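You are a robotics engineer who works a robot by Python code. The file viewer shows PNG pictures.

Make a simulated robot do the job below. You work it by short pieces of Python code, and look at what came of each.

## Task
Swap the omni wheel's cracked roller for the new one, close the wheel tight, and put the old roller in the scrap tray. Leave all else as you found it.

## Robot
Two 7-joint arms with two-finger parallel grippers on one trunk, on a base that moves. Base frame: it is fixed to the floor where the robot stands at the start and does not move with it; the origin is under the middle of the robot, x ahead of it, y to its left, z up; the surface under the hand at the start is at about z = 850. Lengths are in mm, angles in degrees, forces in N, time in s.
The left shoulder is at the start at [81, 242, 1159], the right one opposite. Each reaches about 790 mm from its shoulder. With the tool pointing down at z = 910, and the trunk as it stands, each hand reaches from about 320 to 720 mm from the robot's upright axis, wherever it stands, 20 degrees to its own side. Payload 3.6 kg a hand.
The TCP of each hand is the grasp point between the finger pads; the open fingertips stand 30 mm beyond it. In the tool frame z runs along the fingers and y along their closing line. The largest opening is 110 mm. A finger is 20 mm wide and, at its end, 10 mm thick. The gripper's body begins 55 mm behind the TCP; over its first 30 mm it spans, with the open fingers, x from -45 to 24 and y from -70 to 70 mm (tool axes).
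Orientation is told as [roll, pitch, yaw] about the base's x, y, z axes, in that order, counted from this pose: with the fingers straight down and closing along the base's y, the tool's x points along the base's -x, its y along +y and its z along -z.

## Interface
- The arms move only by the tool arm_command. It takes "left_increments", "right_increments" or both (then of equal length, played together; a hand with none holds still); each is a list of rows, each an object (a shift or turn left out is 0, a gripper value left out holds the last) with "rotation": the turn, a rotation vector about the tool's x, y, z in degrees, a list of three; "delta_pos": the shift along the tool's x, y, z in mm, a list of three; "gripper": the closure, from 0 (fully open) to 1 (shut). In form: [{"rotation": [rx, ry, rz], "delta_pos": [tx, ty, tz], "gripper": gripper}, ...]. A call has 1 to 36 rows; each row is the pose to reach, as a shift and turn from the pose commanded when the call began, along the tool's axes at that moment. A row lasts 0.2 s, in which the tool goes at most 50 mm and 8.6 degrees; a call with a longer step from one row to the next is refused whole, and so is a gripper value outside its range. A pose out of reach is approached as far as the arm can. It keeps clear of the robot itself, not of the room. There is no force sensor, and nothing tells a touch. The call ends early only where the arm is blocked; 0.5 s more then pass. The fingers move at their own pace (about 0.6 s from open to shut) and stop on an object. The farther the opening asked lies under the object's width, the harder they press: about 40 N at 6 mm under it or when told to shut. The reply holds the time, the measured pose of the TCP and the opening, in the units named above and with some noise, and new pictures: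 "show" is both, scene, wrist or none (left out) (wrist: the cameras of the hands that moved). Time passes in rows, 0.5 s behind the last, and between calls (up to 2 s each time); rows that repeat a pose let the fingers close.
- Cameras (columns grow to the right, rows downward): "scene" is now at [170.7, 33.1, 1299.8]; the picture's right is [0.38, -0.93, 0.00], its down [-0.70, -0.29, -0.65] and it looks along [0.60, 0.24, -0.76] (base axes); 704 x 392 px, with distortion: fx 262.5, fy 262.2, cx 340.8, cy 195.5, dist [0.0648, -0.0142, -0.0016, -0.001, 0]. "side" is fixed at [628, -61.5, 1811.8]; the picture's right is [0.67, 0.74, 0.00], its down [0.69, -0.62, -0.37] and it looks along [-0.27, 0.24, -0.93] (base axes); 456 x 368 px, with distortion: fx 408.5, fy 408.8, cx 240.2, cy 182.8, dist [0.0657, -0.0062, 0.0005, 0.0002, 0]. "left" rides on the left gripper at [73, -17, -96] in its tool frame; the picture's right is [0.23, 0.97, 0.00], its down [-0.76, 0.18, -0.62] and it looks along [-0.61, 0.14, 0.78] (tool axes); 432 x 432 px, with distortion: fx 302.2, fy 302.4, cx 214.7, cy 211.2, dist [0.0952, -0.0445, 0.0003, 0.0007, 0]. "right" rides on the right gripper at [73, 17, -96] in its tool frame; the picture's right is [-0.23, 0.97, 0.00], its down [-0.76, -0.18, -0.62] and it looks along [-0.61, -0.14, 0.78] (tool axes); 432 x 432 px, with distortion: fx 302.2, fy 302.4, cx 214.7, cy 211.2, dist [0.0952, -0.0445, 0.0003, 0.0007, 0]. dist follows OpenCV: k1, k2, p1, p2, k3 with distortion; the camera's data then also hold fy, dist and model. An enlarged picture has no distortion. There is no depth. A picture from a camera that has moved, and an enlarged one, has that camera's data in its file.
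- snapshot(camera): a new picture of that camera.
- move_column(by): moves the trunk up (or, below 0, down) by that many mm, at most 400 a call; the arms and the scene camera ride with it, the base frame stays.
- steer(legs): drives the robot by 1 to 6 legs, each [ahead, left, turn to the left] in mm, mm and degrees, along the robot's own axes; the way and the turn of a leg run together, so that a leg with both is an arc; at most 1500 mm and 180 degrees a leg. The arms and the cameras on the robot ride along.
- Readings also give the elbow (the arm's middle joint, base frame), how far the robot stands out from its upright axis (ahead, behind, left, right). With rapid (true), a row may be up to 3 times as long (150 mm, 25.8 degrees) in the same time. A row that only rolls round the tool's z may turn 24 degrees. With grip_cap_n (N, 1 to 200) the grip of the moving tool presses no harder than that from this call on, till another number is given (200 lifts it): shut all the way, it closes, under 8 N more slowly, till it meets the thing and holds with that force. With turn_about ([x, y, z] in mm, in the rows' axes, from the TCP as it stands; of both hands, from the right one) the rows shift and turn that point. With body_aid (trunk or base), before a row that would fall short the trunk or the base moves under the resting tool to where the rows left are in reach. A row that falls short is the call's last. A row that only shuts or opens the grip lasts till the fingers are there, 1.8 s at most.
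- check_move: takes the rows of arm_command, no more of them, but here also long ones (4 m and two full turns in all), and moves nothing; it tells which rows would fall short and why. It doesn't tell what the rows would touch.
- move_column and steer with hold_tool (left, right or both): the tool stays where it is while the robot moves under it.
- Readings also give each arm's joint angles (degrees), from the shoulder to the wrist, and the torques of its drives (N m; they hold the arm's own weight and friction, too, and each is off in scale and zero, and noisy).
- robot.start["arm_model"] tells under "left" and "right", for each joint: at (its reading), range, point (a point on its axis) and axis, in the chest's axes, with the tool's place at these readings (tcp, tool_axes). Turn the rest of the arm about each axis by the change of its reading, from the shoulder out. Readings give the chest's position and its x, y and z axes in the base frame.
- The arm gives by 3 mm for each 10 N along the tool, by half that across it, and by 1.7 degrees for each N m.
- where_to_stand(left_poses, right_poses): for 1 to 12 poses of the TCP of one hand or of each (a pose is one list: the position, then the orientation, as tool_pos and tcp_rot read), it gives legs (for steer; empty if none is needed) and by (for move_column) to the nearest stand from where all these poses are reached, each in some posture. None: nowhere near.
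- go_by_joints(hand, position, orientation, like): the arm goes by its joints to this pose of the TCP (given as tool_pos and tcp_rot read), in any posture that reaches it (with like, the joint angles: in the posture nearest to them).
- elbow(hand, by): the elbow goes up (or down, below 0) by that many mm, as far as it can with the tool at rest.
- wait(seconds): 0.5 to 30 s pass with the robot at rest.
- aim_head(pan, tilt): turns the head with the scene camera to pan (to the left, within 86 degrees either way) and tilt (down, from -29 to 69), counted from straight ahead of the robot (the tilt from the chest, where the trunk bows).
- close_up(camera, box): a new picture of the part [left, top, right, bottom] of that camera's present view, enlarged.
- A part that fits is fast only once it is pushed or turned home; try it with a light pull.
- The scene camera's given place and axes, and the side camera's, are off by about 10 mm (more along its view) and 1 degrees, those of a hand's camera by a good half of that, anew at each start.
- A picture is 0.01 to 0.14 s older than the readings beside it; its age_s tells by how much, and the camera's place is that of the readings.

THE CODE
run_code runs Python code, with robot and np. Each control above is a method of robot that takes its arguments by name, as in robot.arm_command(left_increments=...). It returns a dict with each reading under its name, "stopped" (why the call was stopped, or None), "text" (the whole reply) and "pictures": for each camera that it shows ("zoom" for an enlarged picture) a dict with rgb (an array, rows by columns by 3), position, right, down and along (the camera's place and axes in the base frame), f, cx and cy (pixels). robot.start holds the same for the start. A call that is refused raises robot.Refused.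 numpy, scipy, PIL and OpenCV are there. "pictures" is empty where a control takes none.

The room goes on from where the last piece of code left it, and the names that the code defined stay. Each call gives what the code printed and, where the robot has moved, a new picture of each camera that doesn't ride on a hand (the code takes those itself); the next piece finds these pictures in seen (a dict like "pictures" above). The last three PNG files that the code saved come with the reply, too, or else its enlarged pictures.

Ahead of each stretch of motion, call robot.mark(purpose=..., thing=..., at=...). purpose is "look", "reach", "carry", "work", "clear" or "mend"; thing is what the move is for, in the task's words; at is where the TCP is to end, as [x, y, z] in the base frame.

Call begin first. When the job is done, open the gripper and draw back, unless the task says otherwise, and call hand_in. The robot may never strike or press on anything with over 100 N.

Request:
begin()

```text
The code runs in /workdir/runs/start0.
time: 0.0
left_tool_pos: [343.5, 414.2, 1132.0]
left_tcp_rot: [-0.1, 0.0, 0.0]
left_grip_width: 110.1
left_joint angles: [24.1, 124.0, -3.5, 119.3, 156.5, -102.0, 53.9]
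left_joint torques: [5.18, 9.58, 5.6, -3.4, -0.03, 0.02, 0.03]
left_elbow: [68.4, 502.6, 1337.3]
right_tool_pos: [346.9, 38.9, 1134.7]
right_tcp_rot: [-0.1, 0.1, 0.0]
right_grip_width: 109.8
right_joint angles: [133.6, 7.0, -91.4, 102.9, -89.0, 103.4, -118.3]
right_joint torques: [11.19, 3.65, 6.35, -3.46, -0.07, -0.03, -0.02]
right_elbow: [340.2, -250.8, 1331.8]
trunk travel left (down, up): [-275.0, 488.0]
robot x, y, heading: [-1.8, 2.7, -0.1]
stands out: [421.0, 270.0, 578.0, 310.0]
chest position: [61.3, 0.4, 1161.3]
chest axes: [[0.9852, 0.0, -0.1712], [0.0, 1.0, -0.0002], [0.1712, 0.0002, 0.9852]]
head pan, tilt: [22.1, 49.5]
at 0 s; pictures: scene, side
```

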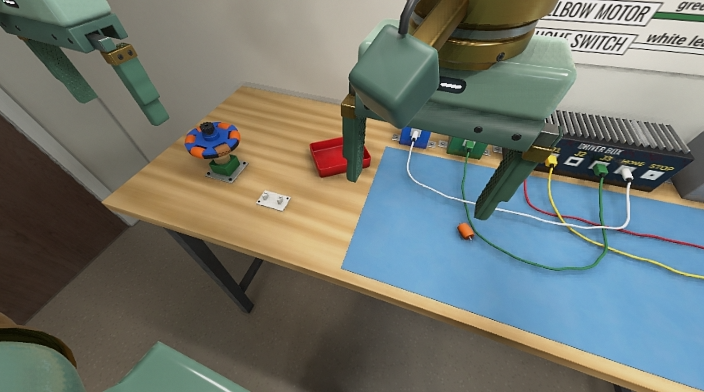

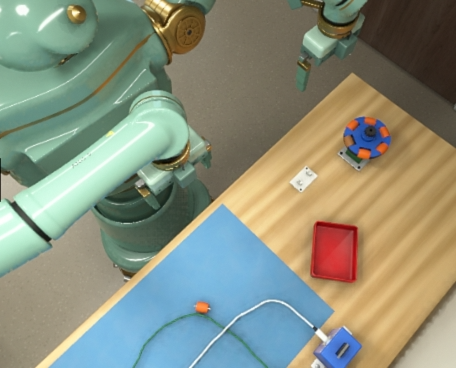

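```python
from PIL import Image
import os
print(robot.start.keys())
print({k:(v if k!='rgb' else v.shape) for k,v in robot.start['pictures']['scene'].items()})
def save(p,name):
    Image.fromarray(np.asarray(p['rgb']).astype(np.uint8)).save(name)
def cu(cam,box,name=None):
    r=robot.close_up(camera=cam,box=box)
    p=r['pictures']['zoom']
    if name: save(p,name)
    return p
z1=cu('scene',[170,105,270,195],'z1.png')
z2=cu('side',[325,105,405,180],'z2.png')
z3=cu('scene',[240,175,310,225],'z3.png')
print({k:(v if k!='rgb' else v.shape) for k,v in z1.items()})
```

```text
dict_keys(['stopped', 'text', 'time', 'left_tool_pos', 'left_tcp_rot', 'left_grip_width', 'left_joint angles', 'left_joint torques', 'left_elbow', 'right_tool_pos', 'right_tcp_rot', 'right_grip_width', 'right_joint angles', 'right_joint torques', 'right_elbow', 'trunk travel left (down, up)', 'robot x, y, heading', 'stands out', 'chest position', 'chest axes', 'head pan, tilt', 'pictures', 'arm_model'])
{'position': array([ 170.7,   33.1, 1299.8]), 'right': array([ 0.3766, -0.9264,  0.    ]), 'down': array([-0.7047, -0.2865, -0.6492]), 'along': array([ 0.6014,  0.2444, -0.7607]), 'f': 262.5, 'cx': 340.8, 'cy': 195.5, 'fy': 262.2, 'dist': array([ 0.0648, -0.0142, -0.0016, -0.001 ,  0.    ]), 'model': 'radial', 'age_s': 0.087, 'rgb': (392, 704, 3)}
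{'position': array([ 170.7,   33.1, 1299.8]), 'right': array([ 0.3766, -0.9264,  0.    ]), 'down': array([-0.7047, -0.2865, -0.6492]), 'along': array([ 0.6014,  0.2444, -0.7607]), 'f': 1151.3, 'cx': 870.1, 'cy': 391.7, 'age_s': 0.087, 'rgb': (390, 704, 3)}
at 0 s; pictures: z1.png, z2.png, z3.png
```

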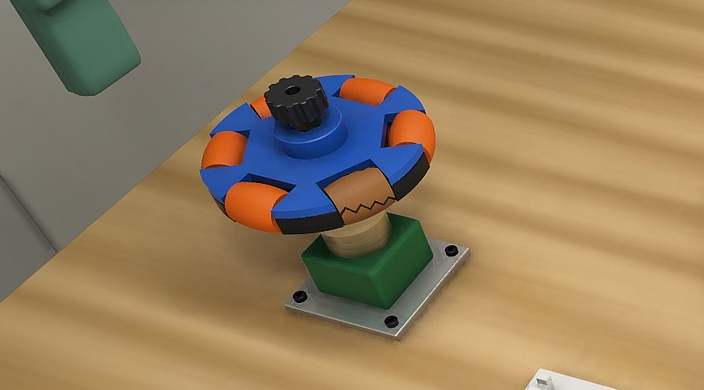

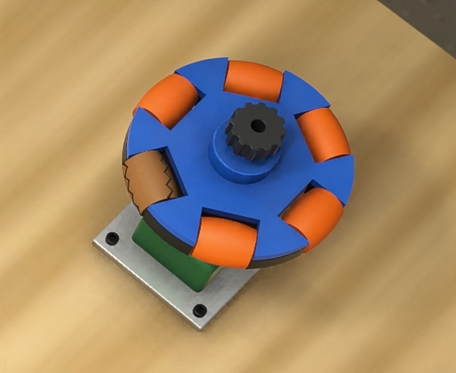

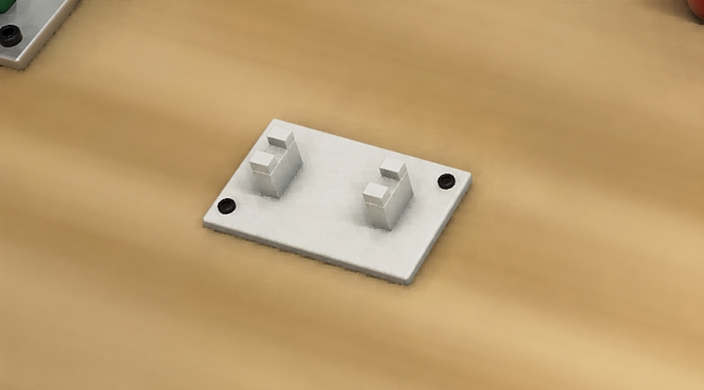

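```python
z4=cu('scene',[440,215,495,248],'z4.png')
z5=cu('side',[182,290,224,325],'z5.png')
z6=cu('scene',[180,115,250,160],'z6.png')
print(robot.start['arm_model'])
```

```text
{'left': {'at': [24.11, 123.96, -3.47, 119.34, 156.49, -102.02, 53.93], 'range': [[-66.0, 170.0], [-23.0, 147.0], [-147.0, 147.0], [2.0, 144.0], [-164.0, 164.0], [-164.0, 164.0], [-172.0, 172.0]], 'point': [[19.4, 173.4, 0.2], [19.4, 241.5, 0.2], [-1.9, 319.1, 48.0], [-24.7, 501.2, 169.9], [68.0, 488.0, 194.1], [248.9, 414.2, 207.0], [258.4, 414.2, 152.9]], 'axis': [[0.0, -1.0, -0.0002], [0.9126, -0.0001, 0.4089], [0.2284, -0.8293, -0.5099], [0.2833, 0.5577, -0.7802], [-0.9239, 0.377, -0.066], [-0.776, -0.5097, 0.3716], [-0.1724, -0.0008, 0.985]], 'slides': [False, False, False, False, False, False, False], 'tcp': [281.7, 414.3, 19.9], 'tool_axes': [[-0.985, 0.0007, -0.1724], [0.0005, 1.0, 0.0009], [0.1724, 0.0008, -0.985]]}, 'right': {'at': [133.57, 7.03, -91.42, 102.85, -88.96, 103.38, -118.27], 'range': [[-66.0, 170.0], [-23.0, 147.0], [-147.0, 147.0], [2.0, 144.0], [-164.0, 164.0], [-164.0, 164.0], [-172.0, 172.0]], 'point': [[19.5, -173.9, 0.2], [19.5, -241.9, 0.1], [86.7, -253.4, 64.2], [246.8, -251.2, 215.6], [262.7, -156.6, 227.5], [251.5, 38.1, 210.4], [260.9, 38.2, 156.2]], 'axis': [[0.0, -1.0, -0.0002], [0.6896, 0.0002, -0.7242], [0.7188, -0.1225, 0.6844], [-0.6872, 0.0244, 0.7261], [-0.0569, 0.9946, -0.0873], [-0.6663, 0.4102, -0.6227], [0.1704, 0.0003, -0.9854]], 'slides': [False, False, False, False, False, False, False], 'tcp': [283.9, 38.2, 23.1], 'tool_axes': [[-0.9854, -0.0001, -0.1704], [-0.0002, 1.0, 0.0003], [0.1704, 0.0003, -0.9854]]}}
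at 0 s; pictures: z4.png, z5.png, z6.png
```

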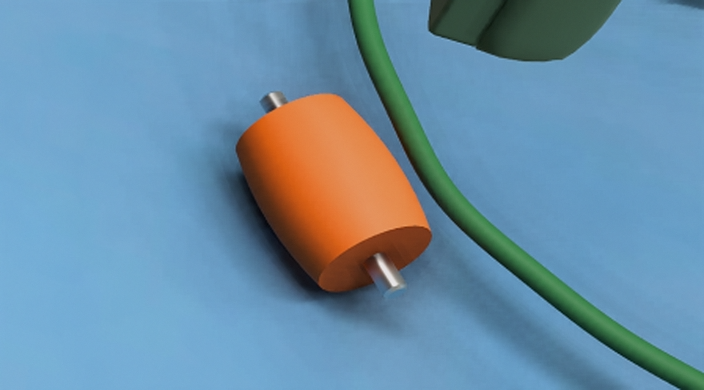

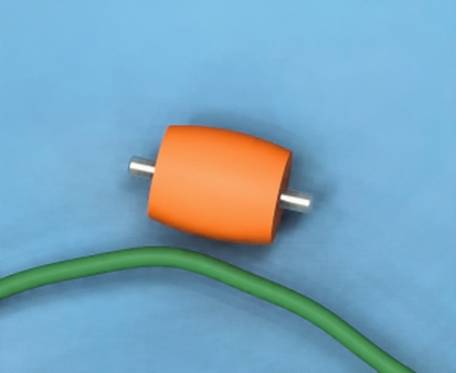

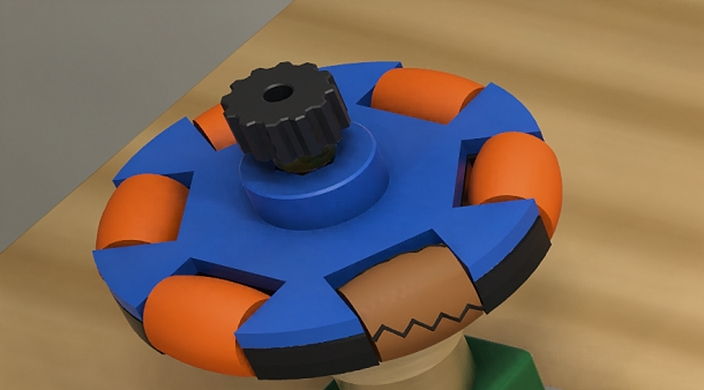

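```python
z7=cu('scene',[290,120,400,190],'z7.png')
z8=cu('side',[270,90,430,300],'z8.png')
z9=cu('scene',[380,0,704,220],'z9.png')
```

```text
at 0 s; pictures: z7.png, z8.png, z9.png
```

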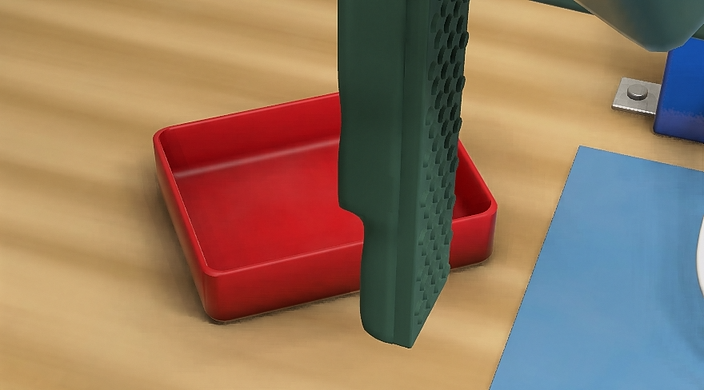

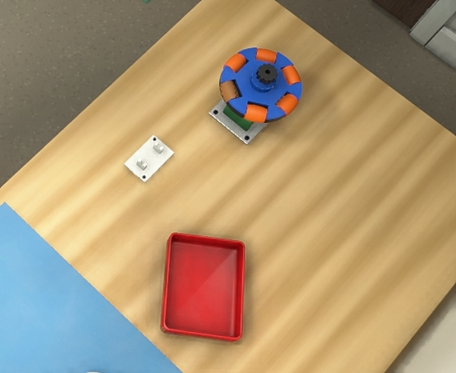

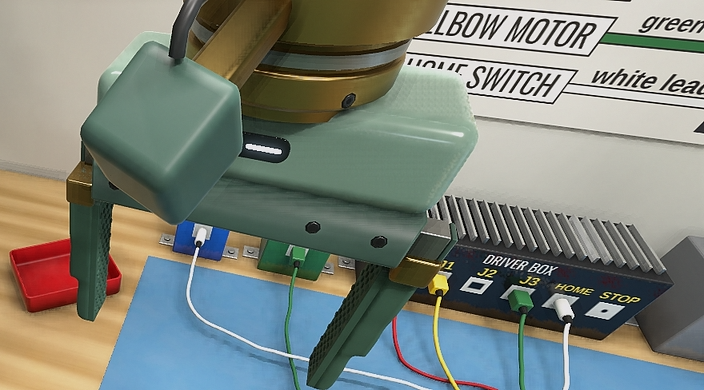

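```python
import cv2
from scipy.spatial.transform import Rotation as Rot
np.set_printoptions(precision=2,suppress=True,linewidth=150)
def ray(p,u,v):
    if 'dist' in p and p.get('dist') is not None:
        K=np.array([[p['f'],0,p['cx']],[0,p.get('fy',p['f']),p['cy']],[0,0,1]])
        x,y=cv2.undistortPoints(np.array([[[u,v]]],float),K,np.array(p['dist'],float))[0,0]
    else:
        x=(u-p['cx'])/p['f'];y=(v-p['cy'])/p.get('fy',p['f'])
    d=x*np.array(p['right'])+y*np.array(p['down'])+np.array(p['along'])
    return np.array(p['position'],float),d/np.linalg.norm(d)
def onz(p,u,v,z):
    o,d=ray(p,u,v);return o+d*(z-o[2])/d[2]
def tri(*obs):
    A=np.zeros((3,3));b=np.zeros(3);rs=[]
    for p,u,v in obs:
        o,d=ray(p,u,v);M=np.eye(3)-np.outer(d,d);A+=M;b+=M@o;rs.append((M,o))
    X=np.linalg.solve(A,b)
    return X,[float(np.linalg.norm(M@(X-o))) for M,o in rs]
def proj(p,X):
    X=np.atleast_2d(np.array(X,float))-np.array(p['position'])
    c=X@np.array([p['right'],p['down'],p['along']]).T
    x=c[:,0]/c[:,2];y=c[:,1]/c[:,2]
    if 'dist' in p and p.get('dist') is not None:
        k1,k2,p1,p2,k3=p['dist'];r2=x*x+y*y;s=1+k1*r2+k2*r2*r2+k3*r2**3
        x,y=x*s+2*p1*x*y+p2*(r2+2*x*x),y*s+p1*(r2+2*y*y)+2*p2*x*y
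    return np.c_[p['f']*x+p['cx'],p.get('fy',p['f'])*y+p['cy']]
L0=robot.snapshot(camera='left');R0=robot.snapshot(camera='right')
print(L0.keys())
pl=L0['pictures']['left'];pr=R0['pictures']['right']
save(pl,'l.png');save(pr,'r.png')
print({k:v for k,v in pl.items() if k!='rgb'})
print('nut hole',tri((z1,292,90),(z2,258,126)))
print('bolt',tri((z1,300,296),(z2,112,238)), tri((z1,391,321),(z2,200,310)))
print('roller ends',tri((z4,272,99),(z5,131,165)),tri((z4,395,286),(z5,311,202)),tri((z4,272,99),(z5,311,202)),tri((z4,395,286),(z5,131,165)))
```

```text
dict_keys(['stopped', 'text', 'taken', 'pictures'])
{'position': array([ 271.2,  398.3, 1226.7]), 'right': array([-0.23,  0.97,  0.  ]), 'down': array([0.76, 0.18, 0.62]), 'along': array([ 0.61,  0.14, -0.78]), 'f': 302.2, 'cx': 214.7, 'cy': 211.2, 'fy': 302.4, 'dist': array([ 0.1 , -0.04,  0.  ,  0.  ,  0.  ]), 'model': 'radial', 'age_s': 0.085}
nut hole (array([490.15, 458.59, 984.25]), [4.340639113457451, 4.340639113457641])
bolt (array([454.46, 443.66, 879.7 ]), [17.325506936415106, 17.325506936415255]) (array([509.06, 476.29, 800.35]), [4.468070131358763, 4.468070131358694])
roller ends (array([505.94, -73.91, 899.03]), [9.140450403242413, 9.140450403242482]) (array([521.73, -79.78, 852.39]), [20.169388618437452, 20.169388618437477]) (array([529.25, -65.76, 874.65]), [5.227247917829848, 5.227247917829767]) (array([499.25, -87.81, 875.24]), [4.627054333686709, 4.627054333686718])
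at 0 s; pictures: l.png, r.png
```

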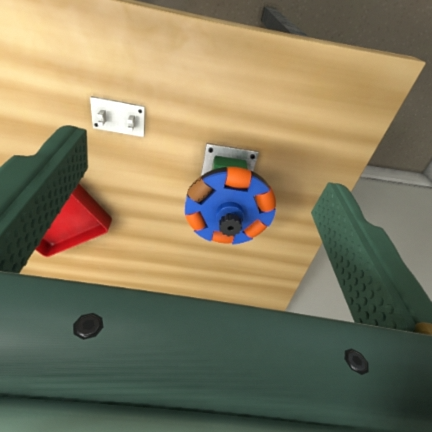

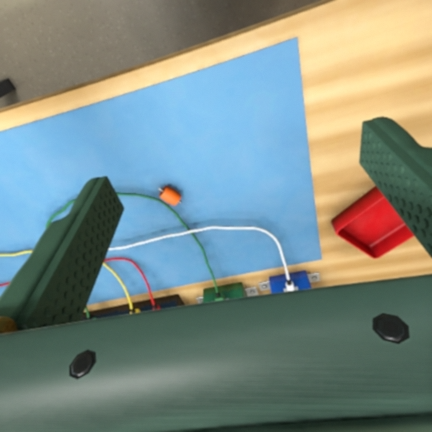

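```python
l1=cu('left',[175,135,290,250],'l1.png')
l2=cu('left',[80,80,155,155],'l2.png')
r1=cu('right',[135,160,207,232],'r1.png')
print(l1['rgb'].shape)
```

```text
(432, 432, 3)
at 0 s; pictures: l1.png, l2.png, r1.png
```

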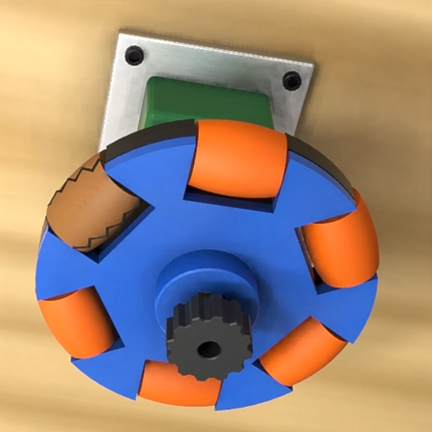

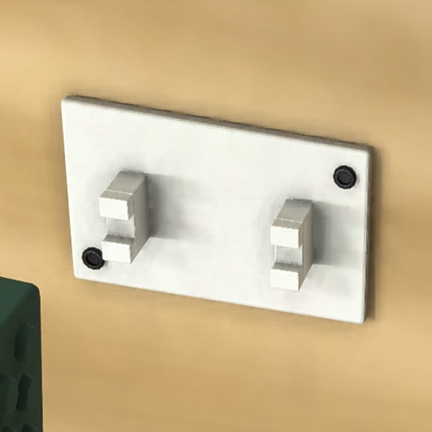

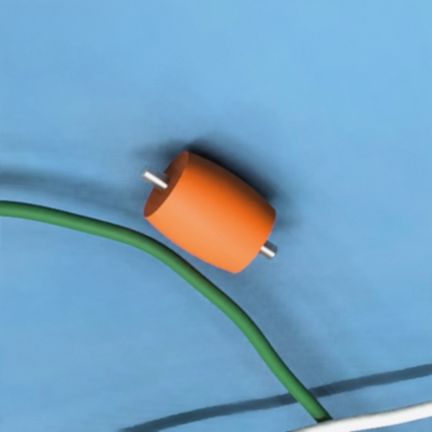

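```python
print('nut hole',tri((z1,292,90),(z2,258,126),(l1,209,349)))
print('bolt --',tri((z1,391,321),(z2,112,238),(l1,134,55)))
print('bolt -+',tri((z1,300,296),(l1,291,81)))
print('bolt +-',tri((z1,451,250),(z2,200,310)))
print('rest -+',tri((z3,227,206),(l2,344,177),(z8,155.5,139)))
print('rest +-',tri((z3,447,181),(l2,94,258),(z8,144,177)))
print('roller A',tri((z4,272,99),(z5,311,202),(r1,273,254)))
print('roller B',tri((z4,395,286),(z5,131,165),(r1,145,175)))
for nm,p,uv in [('z1',z1,(391,321)),('z2',z2,(112,238)),('l1',l1,(134,55))]:
    print(nm,onz(p,*uv,857))
for nm,p,uv in [('z3',z3,(227,206)),('l2',l2,(344,177)),('z8',z8,(155.5,139))]:
    print(nm,onz(p,*uv,855))
for nm,p,uv,uv2 in [('z4',z4,(272,99),(395,286)),('z5',z5,(311,202),(131,165)),('r1',r1,(273,254),(145,175))]:
    a=onz(p,*uv,864);b=onz(p,*uv2,864);print(nm,a,b,(a+b)/2,np.linalg.norm(a-b),np.degrees(np.arctan2(*(a-b)[[1,0]])))
print(robot.start['text'])
```

```text
nut hole (array([489.56, 464.52, 977.3 ]), [7.5209372076941845, 3.680463215965156, 4.963392137738151])
bolt -- (array([462.3 , 434.22, 857.92]), [8.568755084980394, 3.7246656846066752, 5.932851269553037])
bolt -+ (array([464.91, 495.27, 849.22]), [6.611232939123321, 6.611232939123237])
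bolt +- (array([520.7 , 430.85, 867.66]), [4.967856829005347, 4.967856829005187])
rest -+ (array([433.13, 338.99, 854.78]), [8.12919979037606, 5.730244308008605, 4.371460084775084])
rest +- (array([463.59, 286.1 , 855.05]), [8.296058901791955, 5.786670020011384, 4.065386792033443])
roller A (array([529.75, -62.72, 868.96]), [9.297069856236131, 2.034772495858801, 7.419023025036304])
roller B (array([499.65, -85.22, 869.36]), [8.525803108682208, 1.711073920405935, 6.955274342361897])
z1 [470.45 430.85 857.  ]
z2 [459.73 438.14 857.  ]
l1 [456.58 436.24 857.  ]
z3 [439.67 334.16 855.  ]
l2 [426.98 340.65 855.  ]
z8 [431.49 343.42 855.  ]
z4 [536.99 -73.46 864.  ] [506.82 -95.64 864.  ] [521.91 -84.55 864.  ] 37.4512803454807 36.32192714766074
z5 [529.47 -60.7  864.  ] [499.09 -83.64 864.  ] [514.28 -72.17 864.  ] 38.07035017862893 37.06579996086487
r1 [530.33 -56.58 864.  ] [500.26 -79.87 864.  ] [515.29 -68.22 864.  ] 38.03952104140546 37.76765182022083
time: 0.0
left_tool_pos: [343.5, 414.2, 1132.0]
left_tcp_rot: [-0.1, 0.0, 0.0]
left_grip_width: 110.1
left_joint angles: [24.1, 124.0, -3.5, 119.3, 156.5, -102.0, 53.9]
left_joint torques: [5.18, 9.58, 5.6, -3.4, -0.03, 0.02, 0.03]
left_elbow: [68.4, 502.6, 1337.3]
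right_tool_pos: [346.9, 38.9, 1134.7]
right_tcp_rot: [-0.1, 0.1, 0.0]
right_grip_width: 109.8
right_joint angles: [133.6, 7.0, -91.4, 102.9, -89.0, 103.4, -118.3]
right_joint torques: [11.19, 3.65, 6.35, -3.46, -0.07, -0.03, -0.02]
right_elbow: [340.2, -250.8, 1331.8]
trunk travel left (down, up): [-275.0, 488.0]
robot x, y, heading: [-1.8, 2.7, -0.1]
stands out: [421.0, 270.0, 578.0, 310.0]
chest position: [61.3, 0.4, 1161.3]
chest axes: [[0.9852, 0.0, -0.1712], [0.0, 1.0, -0.0002], [0.1712, 0.0002, 0.9852]]
head pan, tilt: [22.1, 49.5]
at 0 s; pictures: none, as the robot has not moved
```

```python
ps=robot.start['pictures']['scene'];pside=robot.start['pictures']['side']
print('table edge',onz(ps,103,204,850),onz(ps,342,277,850),onz(ps,600,370,850),onz(ps,243,86,850))
print('side table edge',onz(pside,352,73,850),onz(pside,40,362,850))
print('floor',onz(ps,133,224,0),onz(ps,20,320,0),onz(ps,250,312,0))
print('tray',[onz(pside,*uv,875) for uv in [(314,222),(358,226),(356,282),(311,277)]])
# cover corners seen by side z2 / left l1 / scene z1
print('cr window corners',tri((z2,164,147),(l1,153,206),(z1,325,189)) )
print(tri((z2,185,194),(l1,98,262),(z1,373,164)))
print(tri((z2,123,166),(l1,106,165),(z1,340,211)))
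print(tri((z2,142,214),(l1,48,228),(z1,391,185)))
P=np.array([robot.snapshot(camera='left')['pictures']['left']['position'] for i in range(8)]);print(P)
```

```text
table edge [315.53 631.31 850.  ] [350.84 103.95 850.  ] [ 365.98 -275.82  850.  ] [853.78 668.47 850.  ]
side table edge [308.49 644.82 850.  ] [ 366.39 -394.64  850.  ]
floor [ 544.94 1478.23    0.  ] [  -8.66 1487.86    0.  ] [376.73 572.92   0.  ]
tray [array([543.98, 248.31, 875.  ]), array([619.2 , 318.24, 875.  ]), array([702.47, 218.55, 875.  ]), array([628.69, 151.48, 875.  ])]
cr window corners (array([463.31, 440.74, 946.42]), [5.376389681119012, 4.801601949042234, 9.248929694304483])
(array([486.59, 429.17, 947.63]), [4.885470570259973, 4.41477776437725, 8.29824144758141])
(array([455.27, 424.09, 942.56]), [3.0679122102445953, 5.406151508246786, 7.778672936310793])
(array([479.02, 411.24, 944.69]), [2.9657313060961483, 4.6481201335006626, 6.792587725314505])
[[ 271.2  398.3 1226.7]
 [ 271.2  398.3 1226.7]
 [ 271.2  398.3 1226.7]
 [ 271.2  398.3 1226.7]
 [ 271.2  398.3 1226.7]
 [ 271.2  398.3 1226.7]
 [ 271.2  398.3 1226.7]
 [ 271.2  398.3 1226.7]]
at 0 s; pictures: none, as the robot has not moved
```

```python
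r=robot.where_to_stand(left_poses=[[490,464,995,0,0,0],[490,464,1080,0,0,0],[450,580,895,0,0,0]],right_poses=[[470,425,975,0,0,-116],[470,425,1040,0,0,-116],[515,-72,895,0,0,-52],[622,235,910,0,0,-116]])
print(r['text'])
print('robot body in side cam',onz(pside,150,270,100),onz(pside,195,235,100),onz(pside,175,215,800))
```

```text
legs: [[150.0, 225.0, 0.0], [0.0, 0.0, 15.0]]
by: 0.0
robot body in side cam [ 165.33 -147.49  100.  ] [175.42  83.98 100.  ] [285.42  19.68 800.  ]
at 0 s; pictures: scene, side
```

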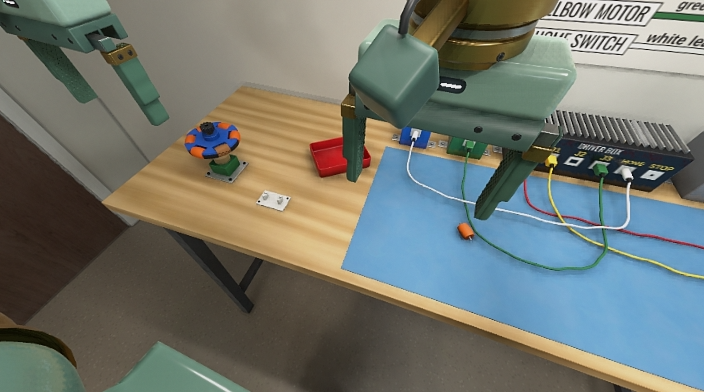

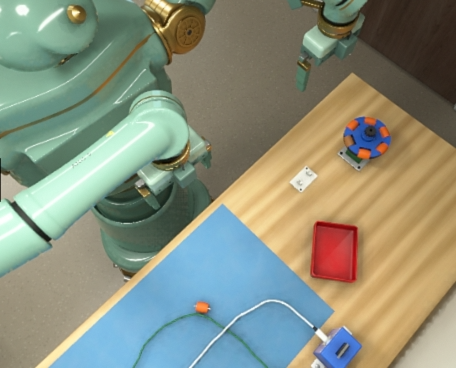

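```python
from scipy.optimize import least_squares
AM=robot.start['arm_model']
R0m=np.diag([-1.,1,-1])
def Rof(rpy): return Rot.from_euler('xyz',rpy,degrees=True).as_matrix()@R0m
def fk_chest(h,q):
    m=AM[h];R=np.eye(3);t=np.zeros(3);pts=[]
    for i in range(7):
        a=np.array(m['axis'][i],float);a/=np.linalg.norm(a);p=np.array(m['point'][i],float)
        pts.append(R@p+t)
        Ri=Rot.from_rotvec(a*np.radians(q[i]-m['at'][i])).as_matrix()
        t=R@(p-Ri@p)+t;R=R@Ri
    return R@np.array(m['tcp'])+t,R@np.array(m['tool_axes']).T,np.array(pts)
def fk(h,q,cp,ca):
    p,R,pts=fk_chest(h,q);C=np.array(ca).T
    return C@p+cp,C@R,pts@C.T+cp
def ik(h,P,R,q0,cp,ca):
    lo,hi=np.array(AM[h]['range']).T.copy();lo[6]=-720;hi[6]=720
    q0=np.clip(q0,lo+1e-3,hi-1e-3)
    def f(q):
        p,Rq,_=fk(h,q,cp,ca)
        return np.r_[p-P,Rot.from_matrix(Rq@R.T).as_rotvec()*300,(q-q0)*0.01]
    s=least_squares(f,q0,bounds=(lo,hi))
    return s.x,np.linalg.norm(s.fun[:6])
def track(h,q,poses,cp,ca,n=6,pr=True):
    for (Pa,ya),(Pb,yb) in zip(poses[:-1],poses[1:]):
        for s in np.linspace(0,1,n+1)[1:]:
            q,e=ik(h,np.array(Pa)*(1-s)+np.array(Pb)*s,Rof([0,0,ya*(1-s)+yb*s]),q,cp,ca)
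        if pr: print(h,Pb,yb,q.round(),round(e,1),'elbow',fk(h,q,cp,ca)[2][3].round())
    return q
S=robot.start
cp=np.array(S['chest position']);ca=np.array(S['chest axes'])
print(fk('left',S['left_joint angles'],cp,ca)[:2])
for dx,s in [(0,300),(30,330)]:
    o=np.array([dx,s,0]);print(o)
    track('right',np.array(S['right_joint angles']),[(np.array([347,39,1135])+o,0),([347,39,1135],0),([515,-72,895],-52),([470,425,1040],-116),([470,425,965],-116),([622,235,910],-116)],cp+o,ca)
    track('left',np.array(S['left_joint angles']),[(np.array([343,414,1132])+o,0),([343,414,1132],0),([490,464,1080],0),([490,464,995],0),([450,580,895],0)],cp+o,ca)
```

```text
(array([ 342.29,  414.9 , 1132.66]), array([[-1., -0.,  0.],
       [-0.,  1.,  0.],
       [-0.,  0., -1.]]))
[  0 300   0]
right [347, 39, 1135] 0 [ 145.   63. -106.  128. -100.  121. -157.] 0.0 elbow [ 203. -206. 1272.]
right [515, -72, 895] -52 [ 108.   58. -114.   92. -111.   86. -121.] 0.0 elbow [ 267. -193. 1172.]
right [470, 425, 1040] -116 [ 113.  -12.  -94.   64. -111.  109.  -23.] 0.0 elbow [ 372.  153. 1224.]
right [470, 425, 965] -116 [ 104.  -12.  -97.   66. -115.  102.  -18.] 0.0 elbow [ 379.  151. 1178.]
right [622, 235, 910] -116 [  98.    4. -102.   48. -112.   96.  -50.] 0.0 elbow [ 394.   63. 1145.]
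left [343, 414, 1132] 0 [-29. 147.  70. 124. 158. -93. 106.] 0.0 elbow [ 263.  689. 1366.]
left [490, 464, 1080] 0 [-46. 146.  64. 100. 147. -97.  87.] 0.0 elbow [ 315.  692. 1302.]
left [490, 464, 995] 0 [-56. 146.  63. 103. 133. -87.  87.] 0.0 elbow [ 334.  696. 1259.]
left [450, 580, 895] 0 [-65. 125.  56. 113. 113. -80.  78.] 0.0 elbow [ 276.  784. 1196.]
[ 30 330   0]
right [347, 39, 1135] 0 [ 149.   71. -105.  133. -103.  128. -163.] 0.0 elbow [ 200. -198. 1248.]
right [515, -72, 895] -52 [ 110.   66. -116.   97. -113.   86. -123.] 0.0 elbow [ 263. -185. 1171.]
right [470, 425, 1040] -116 [ 112.   -4.  -92.   80. -112.  109.  -15.] 0.0 elbow [ 412.  141. 1225.]
right [470, 425, 965] -116 [ 104.   -4.  -96.   82. -117.  102.  -10.] 0.0 elbow [ 419.  141. 1178.]
right [622, 235, 910] -116 [ 100.   15. -101.   66. -114.   95.  -42.] 0.0 elbow [ 419.   35. 1151.]
left [343, 414, 1132] 0 [ -45.  147.   90.  127.  158. -104.  126.] 11.8 elbow [ 337.  717. 1318.]
left [490, 464, 1080] 0 [ -62.  145.   87.  105.  145. -115.  109.] 0.0 elbow [ 370.  726. 1243.]
left [490, 464, 995] 0 [-66. 145.  78. 109. 130. -99. 103.] 0.0 elbow [ 375.  728. 1218.]
left [450, 580, 895] 0 [-66. 126.  58. 121. 110. -81.  88.] 0.0 elbow [ 311.  810. 1193.]
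at 0 s; pictures: none, as the robot has not moved
```

```python
ST={}
def upd(r):
    for k,v in r.items():
        if k not in('pictures','text'): ST[k]=v
    return r
upd(robot.start)
robot.mark(purpose='reach',thing="omni wheel",at=[343.5,414.2,1132])
r=upd(robot.steer(legs=[[0,290,0]],hold_tool='both'))
print(r['text'])
```

```text
time: 6.3
left_tool_pos: [346.5, 412.2, 1131.9]
left_tcp_rot: [0.0, 0.0, -0.4]
left_grip_width: 110.1
left_joint angles: [-24.1, 146.8, 63.5, 124.7, 159.4, -88.8, 100.2]
left_joint torques: [9.9, 0.78, 4.8, -4.23, 0.07, -0.02, 0.05]
left_elbow: [249.7, 678.3, 1380.6]
right_tool_pos: [345.7, 36.5, 1135.6]
right_tcp_rot: [0.0, 0.1, -0.5]
right_grip_width: 109.8
right_joint angles: [144.0, 61.5, -103.9, 128.7, -98.8, 119.7, -154.1]
right_joint torques: [8.02, -4.75, 5.62, -3.28, -0.06, 0.0, 0.01]
right_elbow: [208.7, -215.7, 1276.6]
trunk travel left (down, up): [-276.0, 487.0]
robot x, y, heading: [4.1, 292.8, -0.4]
stands out: [402.0, 271.0, 462.0, 569.0]
chest position: [61.7, 289.6, 1163.0]
chest axes: [[0.9853, -0.0076, -0.1705], [0.0077, 1.0, 0.0002], [0.1705, -0.0015, 0.9854]]
head pan, tilt: [22.1, 49.5]
at 6 s; pictures: scene, side
```

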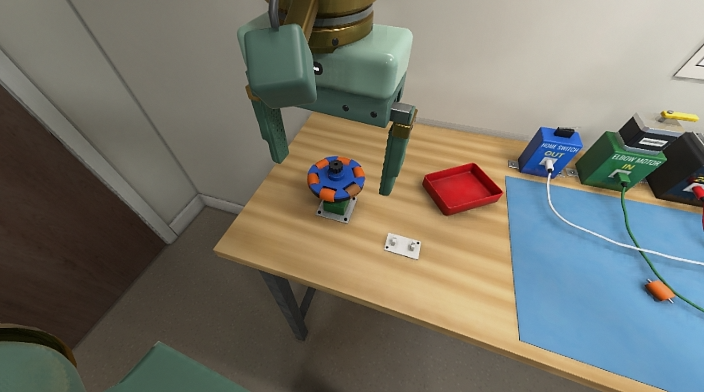

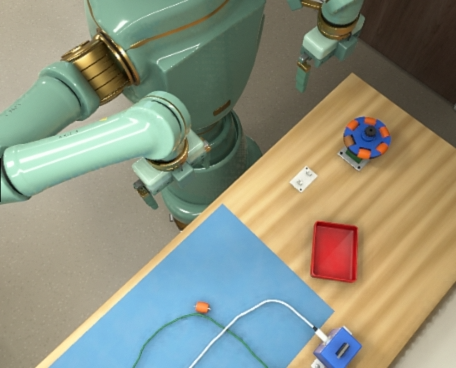

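```python
s1=cu('scene',[276,148,400,226],'s1.png')
s2=cu('scene',[300,150,372,204],'s2.png')
s3=cu('scene',[372,226,440,266],'s3.png')
ps2=seen['scene']
print(s1['rgb'].shape,s2['rgb'].shape)
```

```text
(390, 704, 3) (390, 704, 3)
at 6 s; pictures: s1.png, s2.png, s3.png
```

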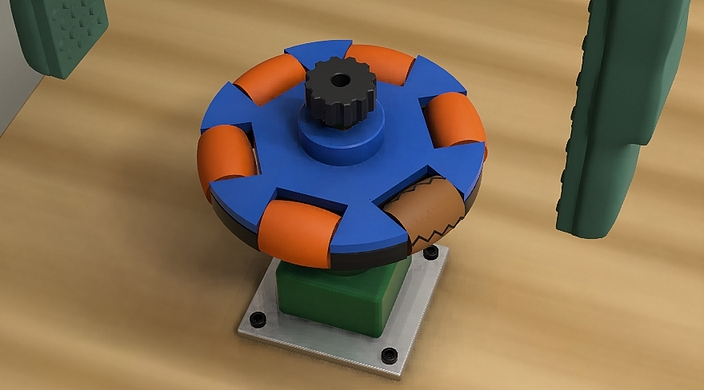

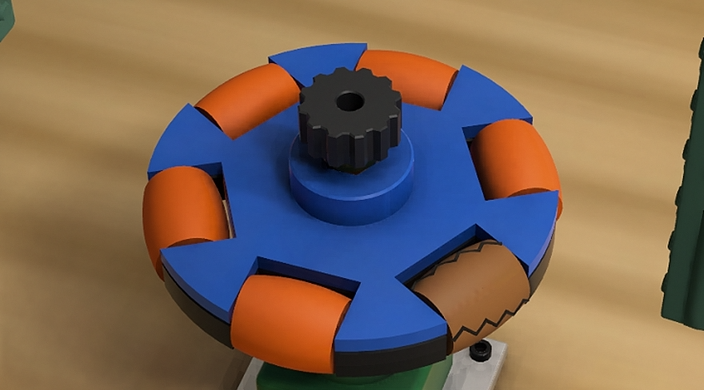

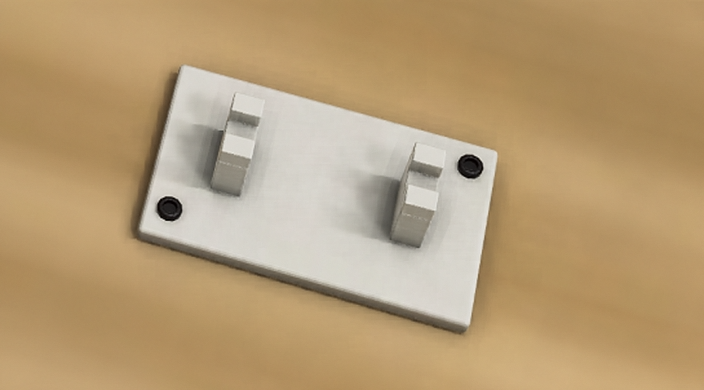

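```python
CMD={}
def sync(h):
    rpy=np.array(ST[h+'_tcp_rot'],float)
    old=CMD.get(h)
    if old is not None: rpy[2]+=360*round((old['rpy'][2]-rpy[2])/360)
    CMD[h]={'p':np.array(ST[h+'_tool_pos'],float),'rpy':rpy,'g':old['g'] if old else 0.0}
sync('left');sync('right')
def gw(w): return float(np.clip(1-w/110.,0,1))
def ease(n):
    if n<=2: return np.linspace(0,1,n+1)[1:]
    v=np.minimum(1,np.minimum(np.arange(n)+1,n-np.arange(n))/2.0);return np.cumsum(v)/v.sum()
def plan(h,wps,v=40,w=20,n=None):
    """wps: list of (pos, yaw or rpy, grip or None); one eased path through them"""
    c=CMD[h];K=[np.r_[c['p'],c['rpy'],c['g']]]
    for P,y,g in wps:
        rpy=[0,0,y] if np.isscalar(y) else y
        K.append(np.r_[P,rpy,K[-1][6] if g is None else g])
    K=np.array(K,float);D=np.diff(K,axis=0)
    vv=np.broadcast_to(v,len(D))
    cost=np.maximum.reduce([np.linalg.norm(D[:,:3],axis=1)/vv,np.abs(D[:,5])/w,np.linalg.norm(D[:,3:5],axis=1)/6,np.full(len(D),1e-3)])
    T=np.r_[0,np.cumsum(cost)]
    if n is None: n=int(np.ceil(T[-1]))+(1 if T[-1]>1 else 0)
    return [np.array([np.interp(s*T[-1],T,K[:,j]) for j in range(7)]) for s in ease(n)]
def rows_of(h,path):
    c=CMD[h];Rc=Rof(c['rpy']);rows=[];prev=np.zeros(3)
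    for k in path:
        rv=Rot.from_matrix(Rc.T@Rof(k[3:6])).as_rotvec(degrees=True);a=np.linalg.norm(rv)
        if a>1e-6:
            u=rv/a;rv=min([u*(a+360*m) for m in(-1,0,1)],key=lambda x:np.linalg.norm(x-prev)) if abs(u[2])>0.99 else rv
        prev=rv
        rows.append({'rotation':[float(x) for x in rv],'delta_pos':[float(x) for x in Rc.T@(k[:3]-c['p'])],'gripper':float(k[6])})
    return rows
def play(paths,**kw):
    n=max(len(p) for p in paths.values());args={}
    for h,p in paths.items():
        p=list(p)+[p[-1]]*(n-len(p));args[h+'_increments']=rows_of(h,p)
    r=upd(robot.arm_command(**args,**kw))
    for h,p in paths.items():
        k=p[-1];CMD[h]={'p':k[:3].copy(),'rpy':k[3:6].copy(),'g':float(k[6])}
        print(h,'cmd',k[:6],'meas',r[h+'_tool_pos'],r[h+'_tcp_rot'],'w',r[h+'_grip_width'],'q',np.round(r[h+'_joint angles']),'tq',r[h+'_joint torques'])
    print('t',r['time'],'stopped',r['stopped'])
    if r['stopped']: print(r['text'])
    return r
def go(h,wps,v=40,w=20,n=None,**kw): return play({h:plan(h,wps,v,w,n)},**kw)
def chk(h,path): 
    print(robot.check_move(**{h+'_increments':rows_of(h,path)})['text'])
VIEWS={}
def zoom_at(cam,X,half,name,aspect=1.0):
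    p=robot.snapshot(camera=cam)['pictures'][cam]
    u,v=proj(p,X)[0];H,W=p['rgb'].shape[:2]
    hx=half*aspect
    u=np.clip(u,hx,W-hx);v=np.clip(v,half,H-half)
    z=cu(cam,[int(round(u-hx)),int(round(v-half)),int(round(u+hx)),int(round(v+half))],name+'.png')
    if cam in('left','right'):
        z['tool']=(np.array(ST[cam+'_tool_pos'],float),np.array(ST[cam+'_tcp_rot'],float),ST[cam+'_grip_width'])
    z['cam']=cam;VIEWS[name]=z;return z
for nm,z,c in [('z1',z1,'scene'),('z2',z2,'side'),('z3',z3,'scene'),('z4',z4,'scene'),('z5',z5,'side'),('z6',z6,'scene'),('z8',z8,'side'),('l1',l1,'left'),('l2',l2,'left'),('r1',r1,'right'),('s1',s1,'scene'),('s2',s2,'scene'),('s3',s3,'scene')]:
    z['cam']=c;VIEWS[nm]=z
    if c in('left','right'): z['tool']=(np.array(S[c+'_tool_pos'],float),np.array(S[c+'_tcp_rot'],float),S[c+'_grip_width'])
chk('left',plan('left',[([470,458,1085],-115,gw(80)),([490,464,1040],-230,gw(50)),([490,464,995],-230,None)]))
chk('left',plan('left',[([490,464,995],70,None)]))
robot.mark(purpose='reach',thing="wheel's nut",at=[490,464,995])
p=plan('left',[([465,456,1080],-115,gw(80))])
try:
    r=play({'left':p},show='wrist')
except robot.Refused as e:
    print('refused',e)
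```

```text
every row is in reach
every row is in reach
refused row 1 steps farther than a row can; nothing moved
at 6 s; pictures: scene, side
```

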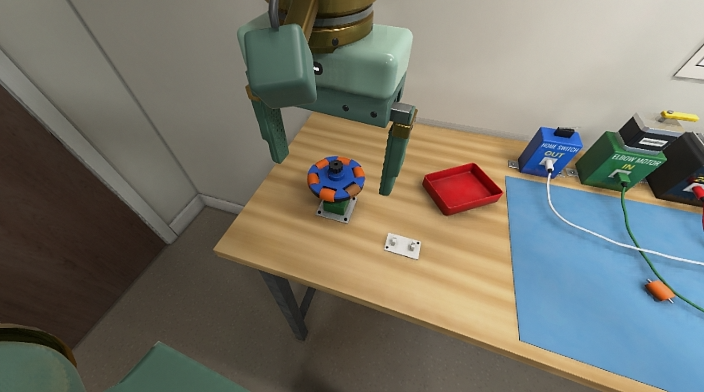

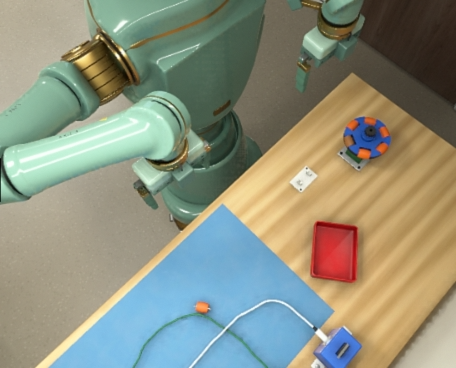

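```python
def go(h,wps,v=40,w=8.3,n=None,**kw): return play({h:plan(h,wps,v,w,n)},**kw)
r=go('left',[([465,456,1080],-115,gw(80))],show='wrist')
la=r['pictures']['left'];save(la,'la_full.png')
la1=zoom_at('left',[490,464,945],100,'la1')
la1['rgb'].shape
```

```text
left cmd [ 465.  456. 1080.    0.    0. -115.] meas [464.3, 455.6, 1080.3] [0.2, 0.2, -115.3] w 80.3 q [ -54.  140.   78.  107.  144. -108.  -15.] tq [14.29, 1.0, 7.16, -1.59, -0.16, 0.06, 0.13]
t 9.9 stopped None
at 10 s; pictures: scene, side, la_full.png, la1.png
```

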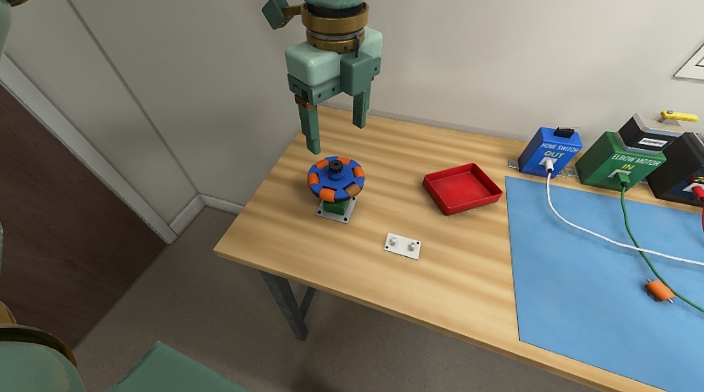

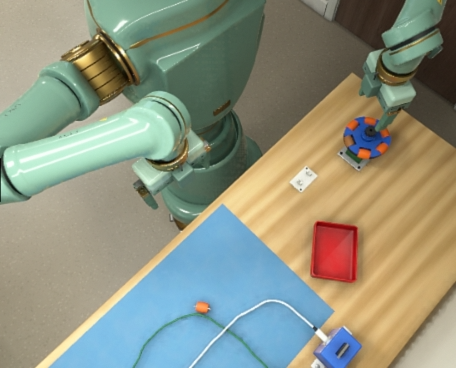

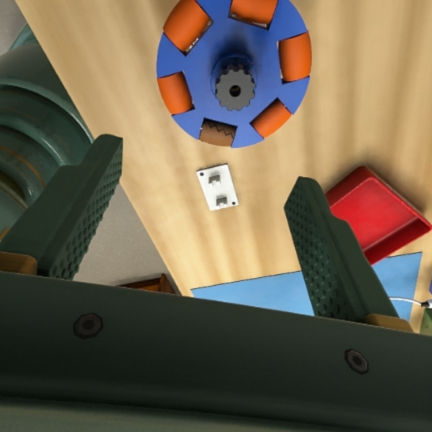

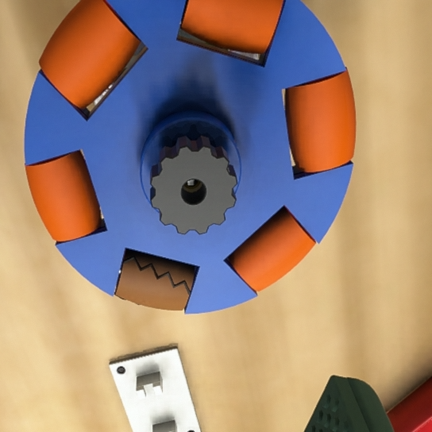

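```python
la2=zoom_at('left',[490,464,977],36,'la2')
la3=zoom_at('left',[448,312,855],36,'la3')
r=go('left',[([490,464,1030],-230,gw(50))],show='wrist')
lb=r['pictures']['left'];save(lb,'lb_full.png')
```

```text
left cmd [ 490.  464. 1030.    0.    0. -230.] meas [488.8, 463.2, 1030.6] [0.2, 0.0, 129.9] w 50.4 q [ -59.  141.   74.  104.  136. -100. -137.] tq [15.49, 1.07, 7.07, -1.47, 0.0, 0.05, 0.1]
t 14.4 stopped None
at 14 s; pictures: scene, side, la2.png, la3.png, lb_full.png
```

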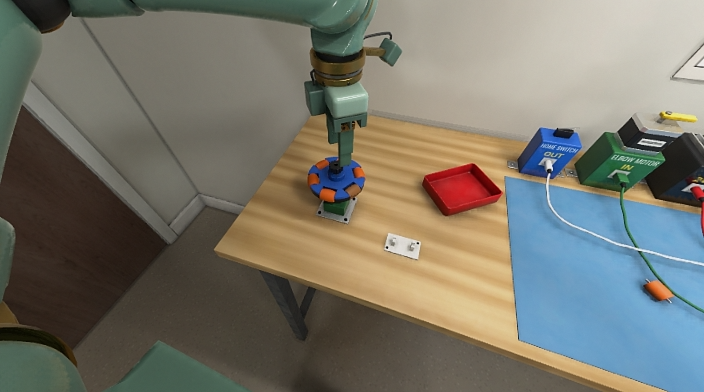

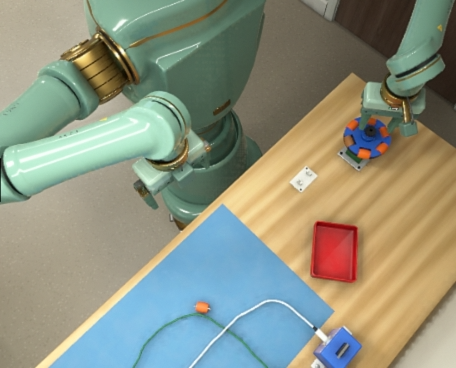

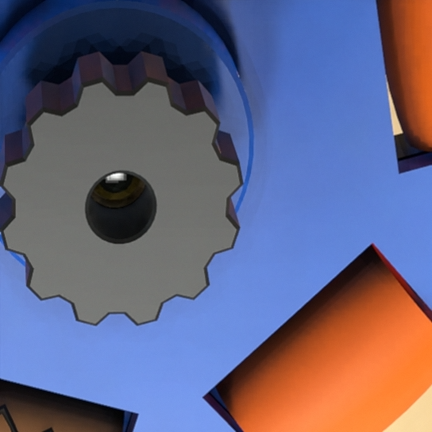

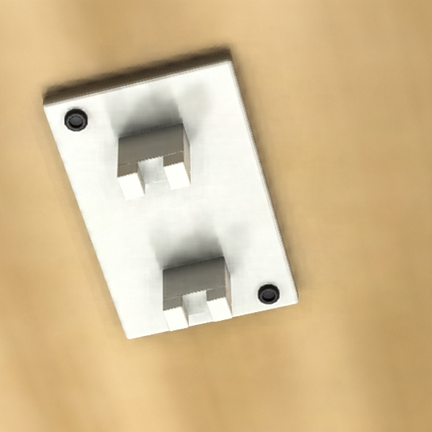

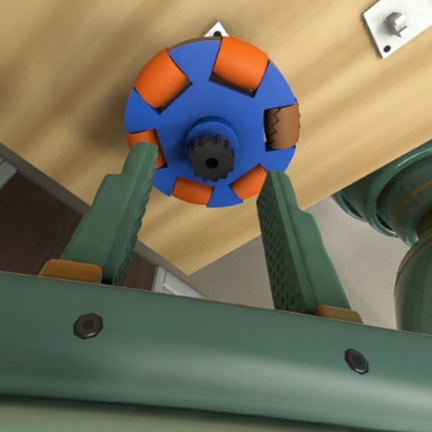

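```python
lb1=zoom_at('left',[490,464,950],110,'lb1')
lb2=zoom_at('left',[490,464,972],42,'lb2')
s4=zoom_at('scene',[490,464,985],30,'s4',1.8)
```

```text
at 14 s; pictures: lb1.png, lb2.png, s4.png
```

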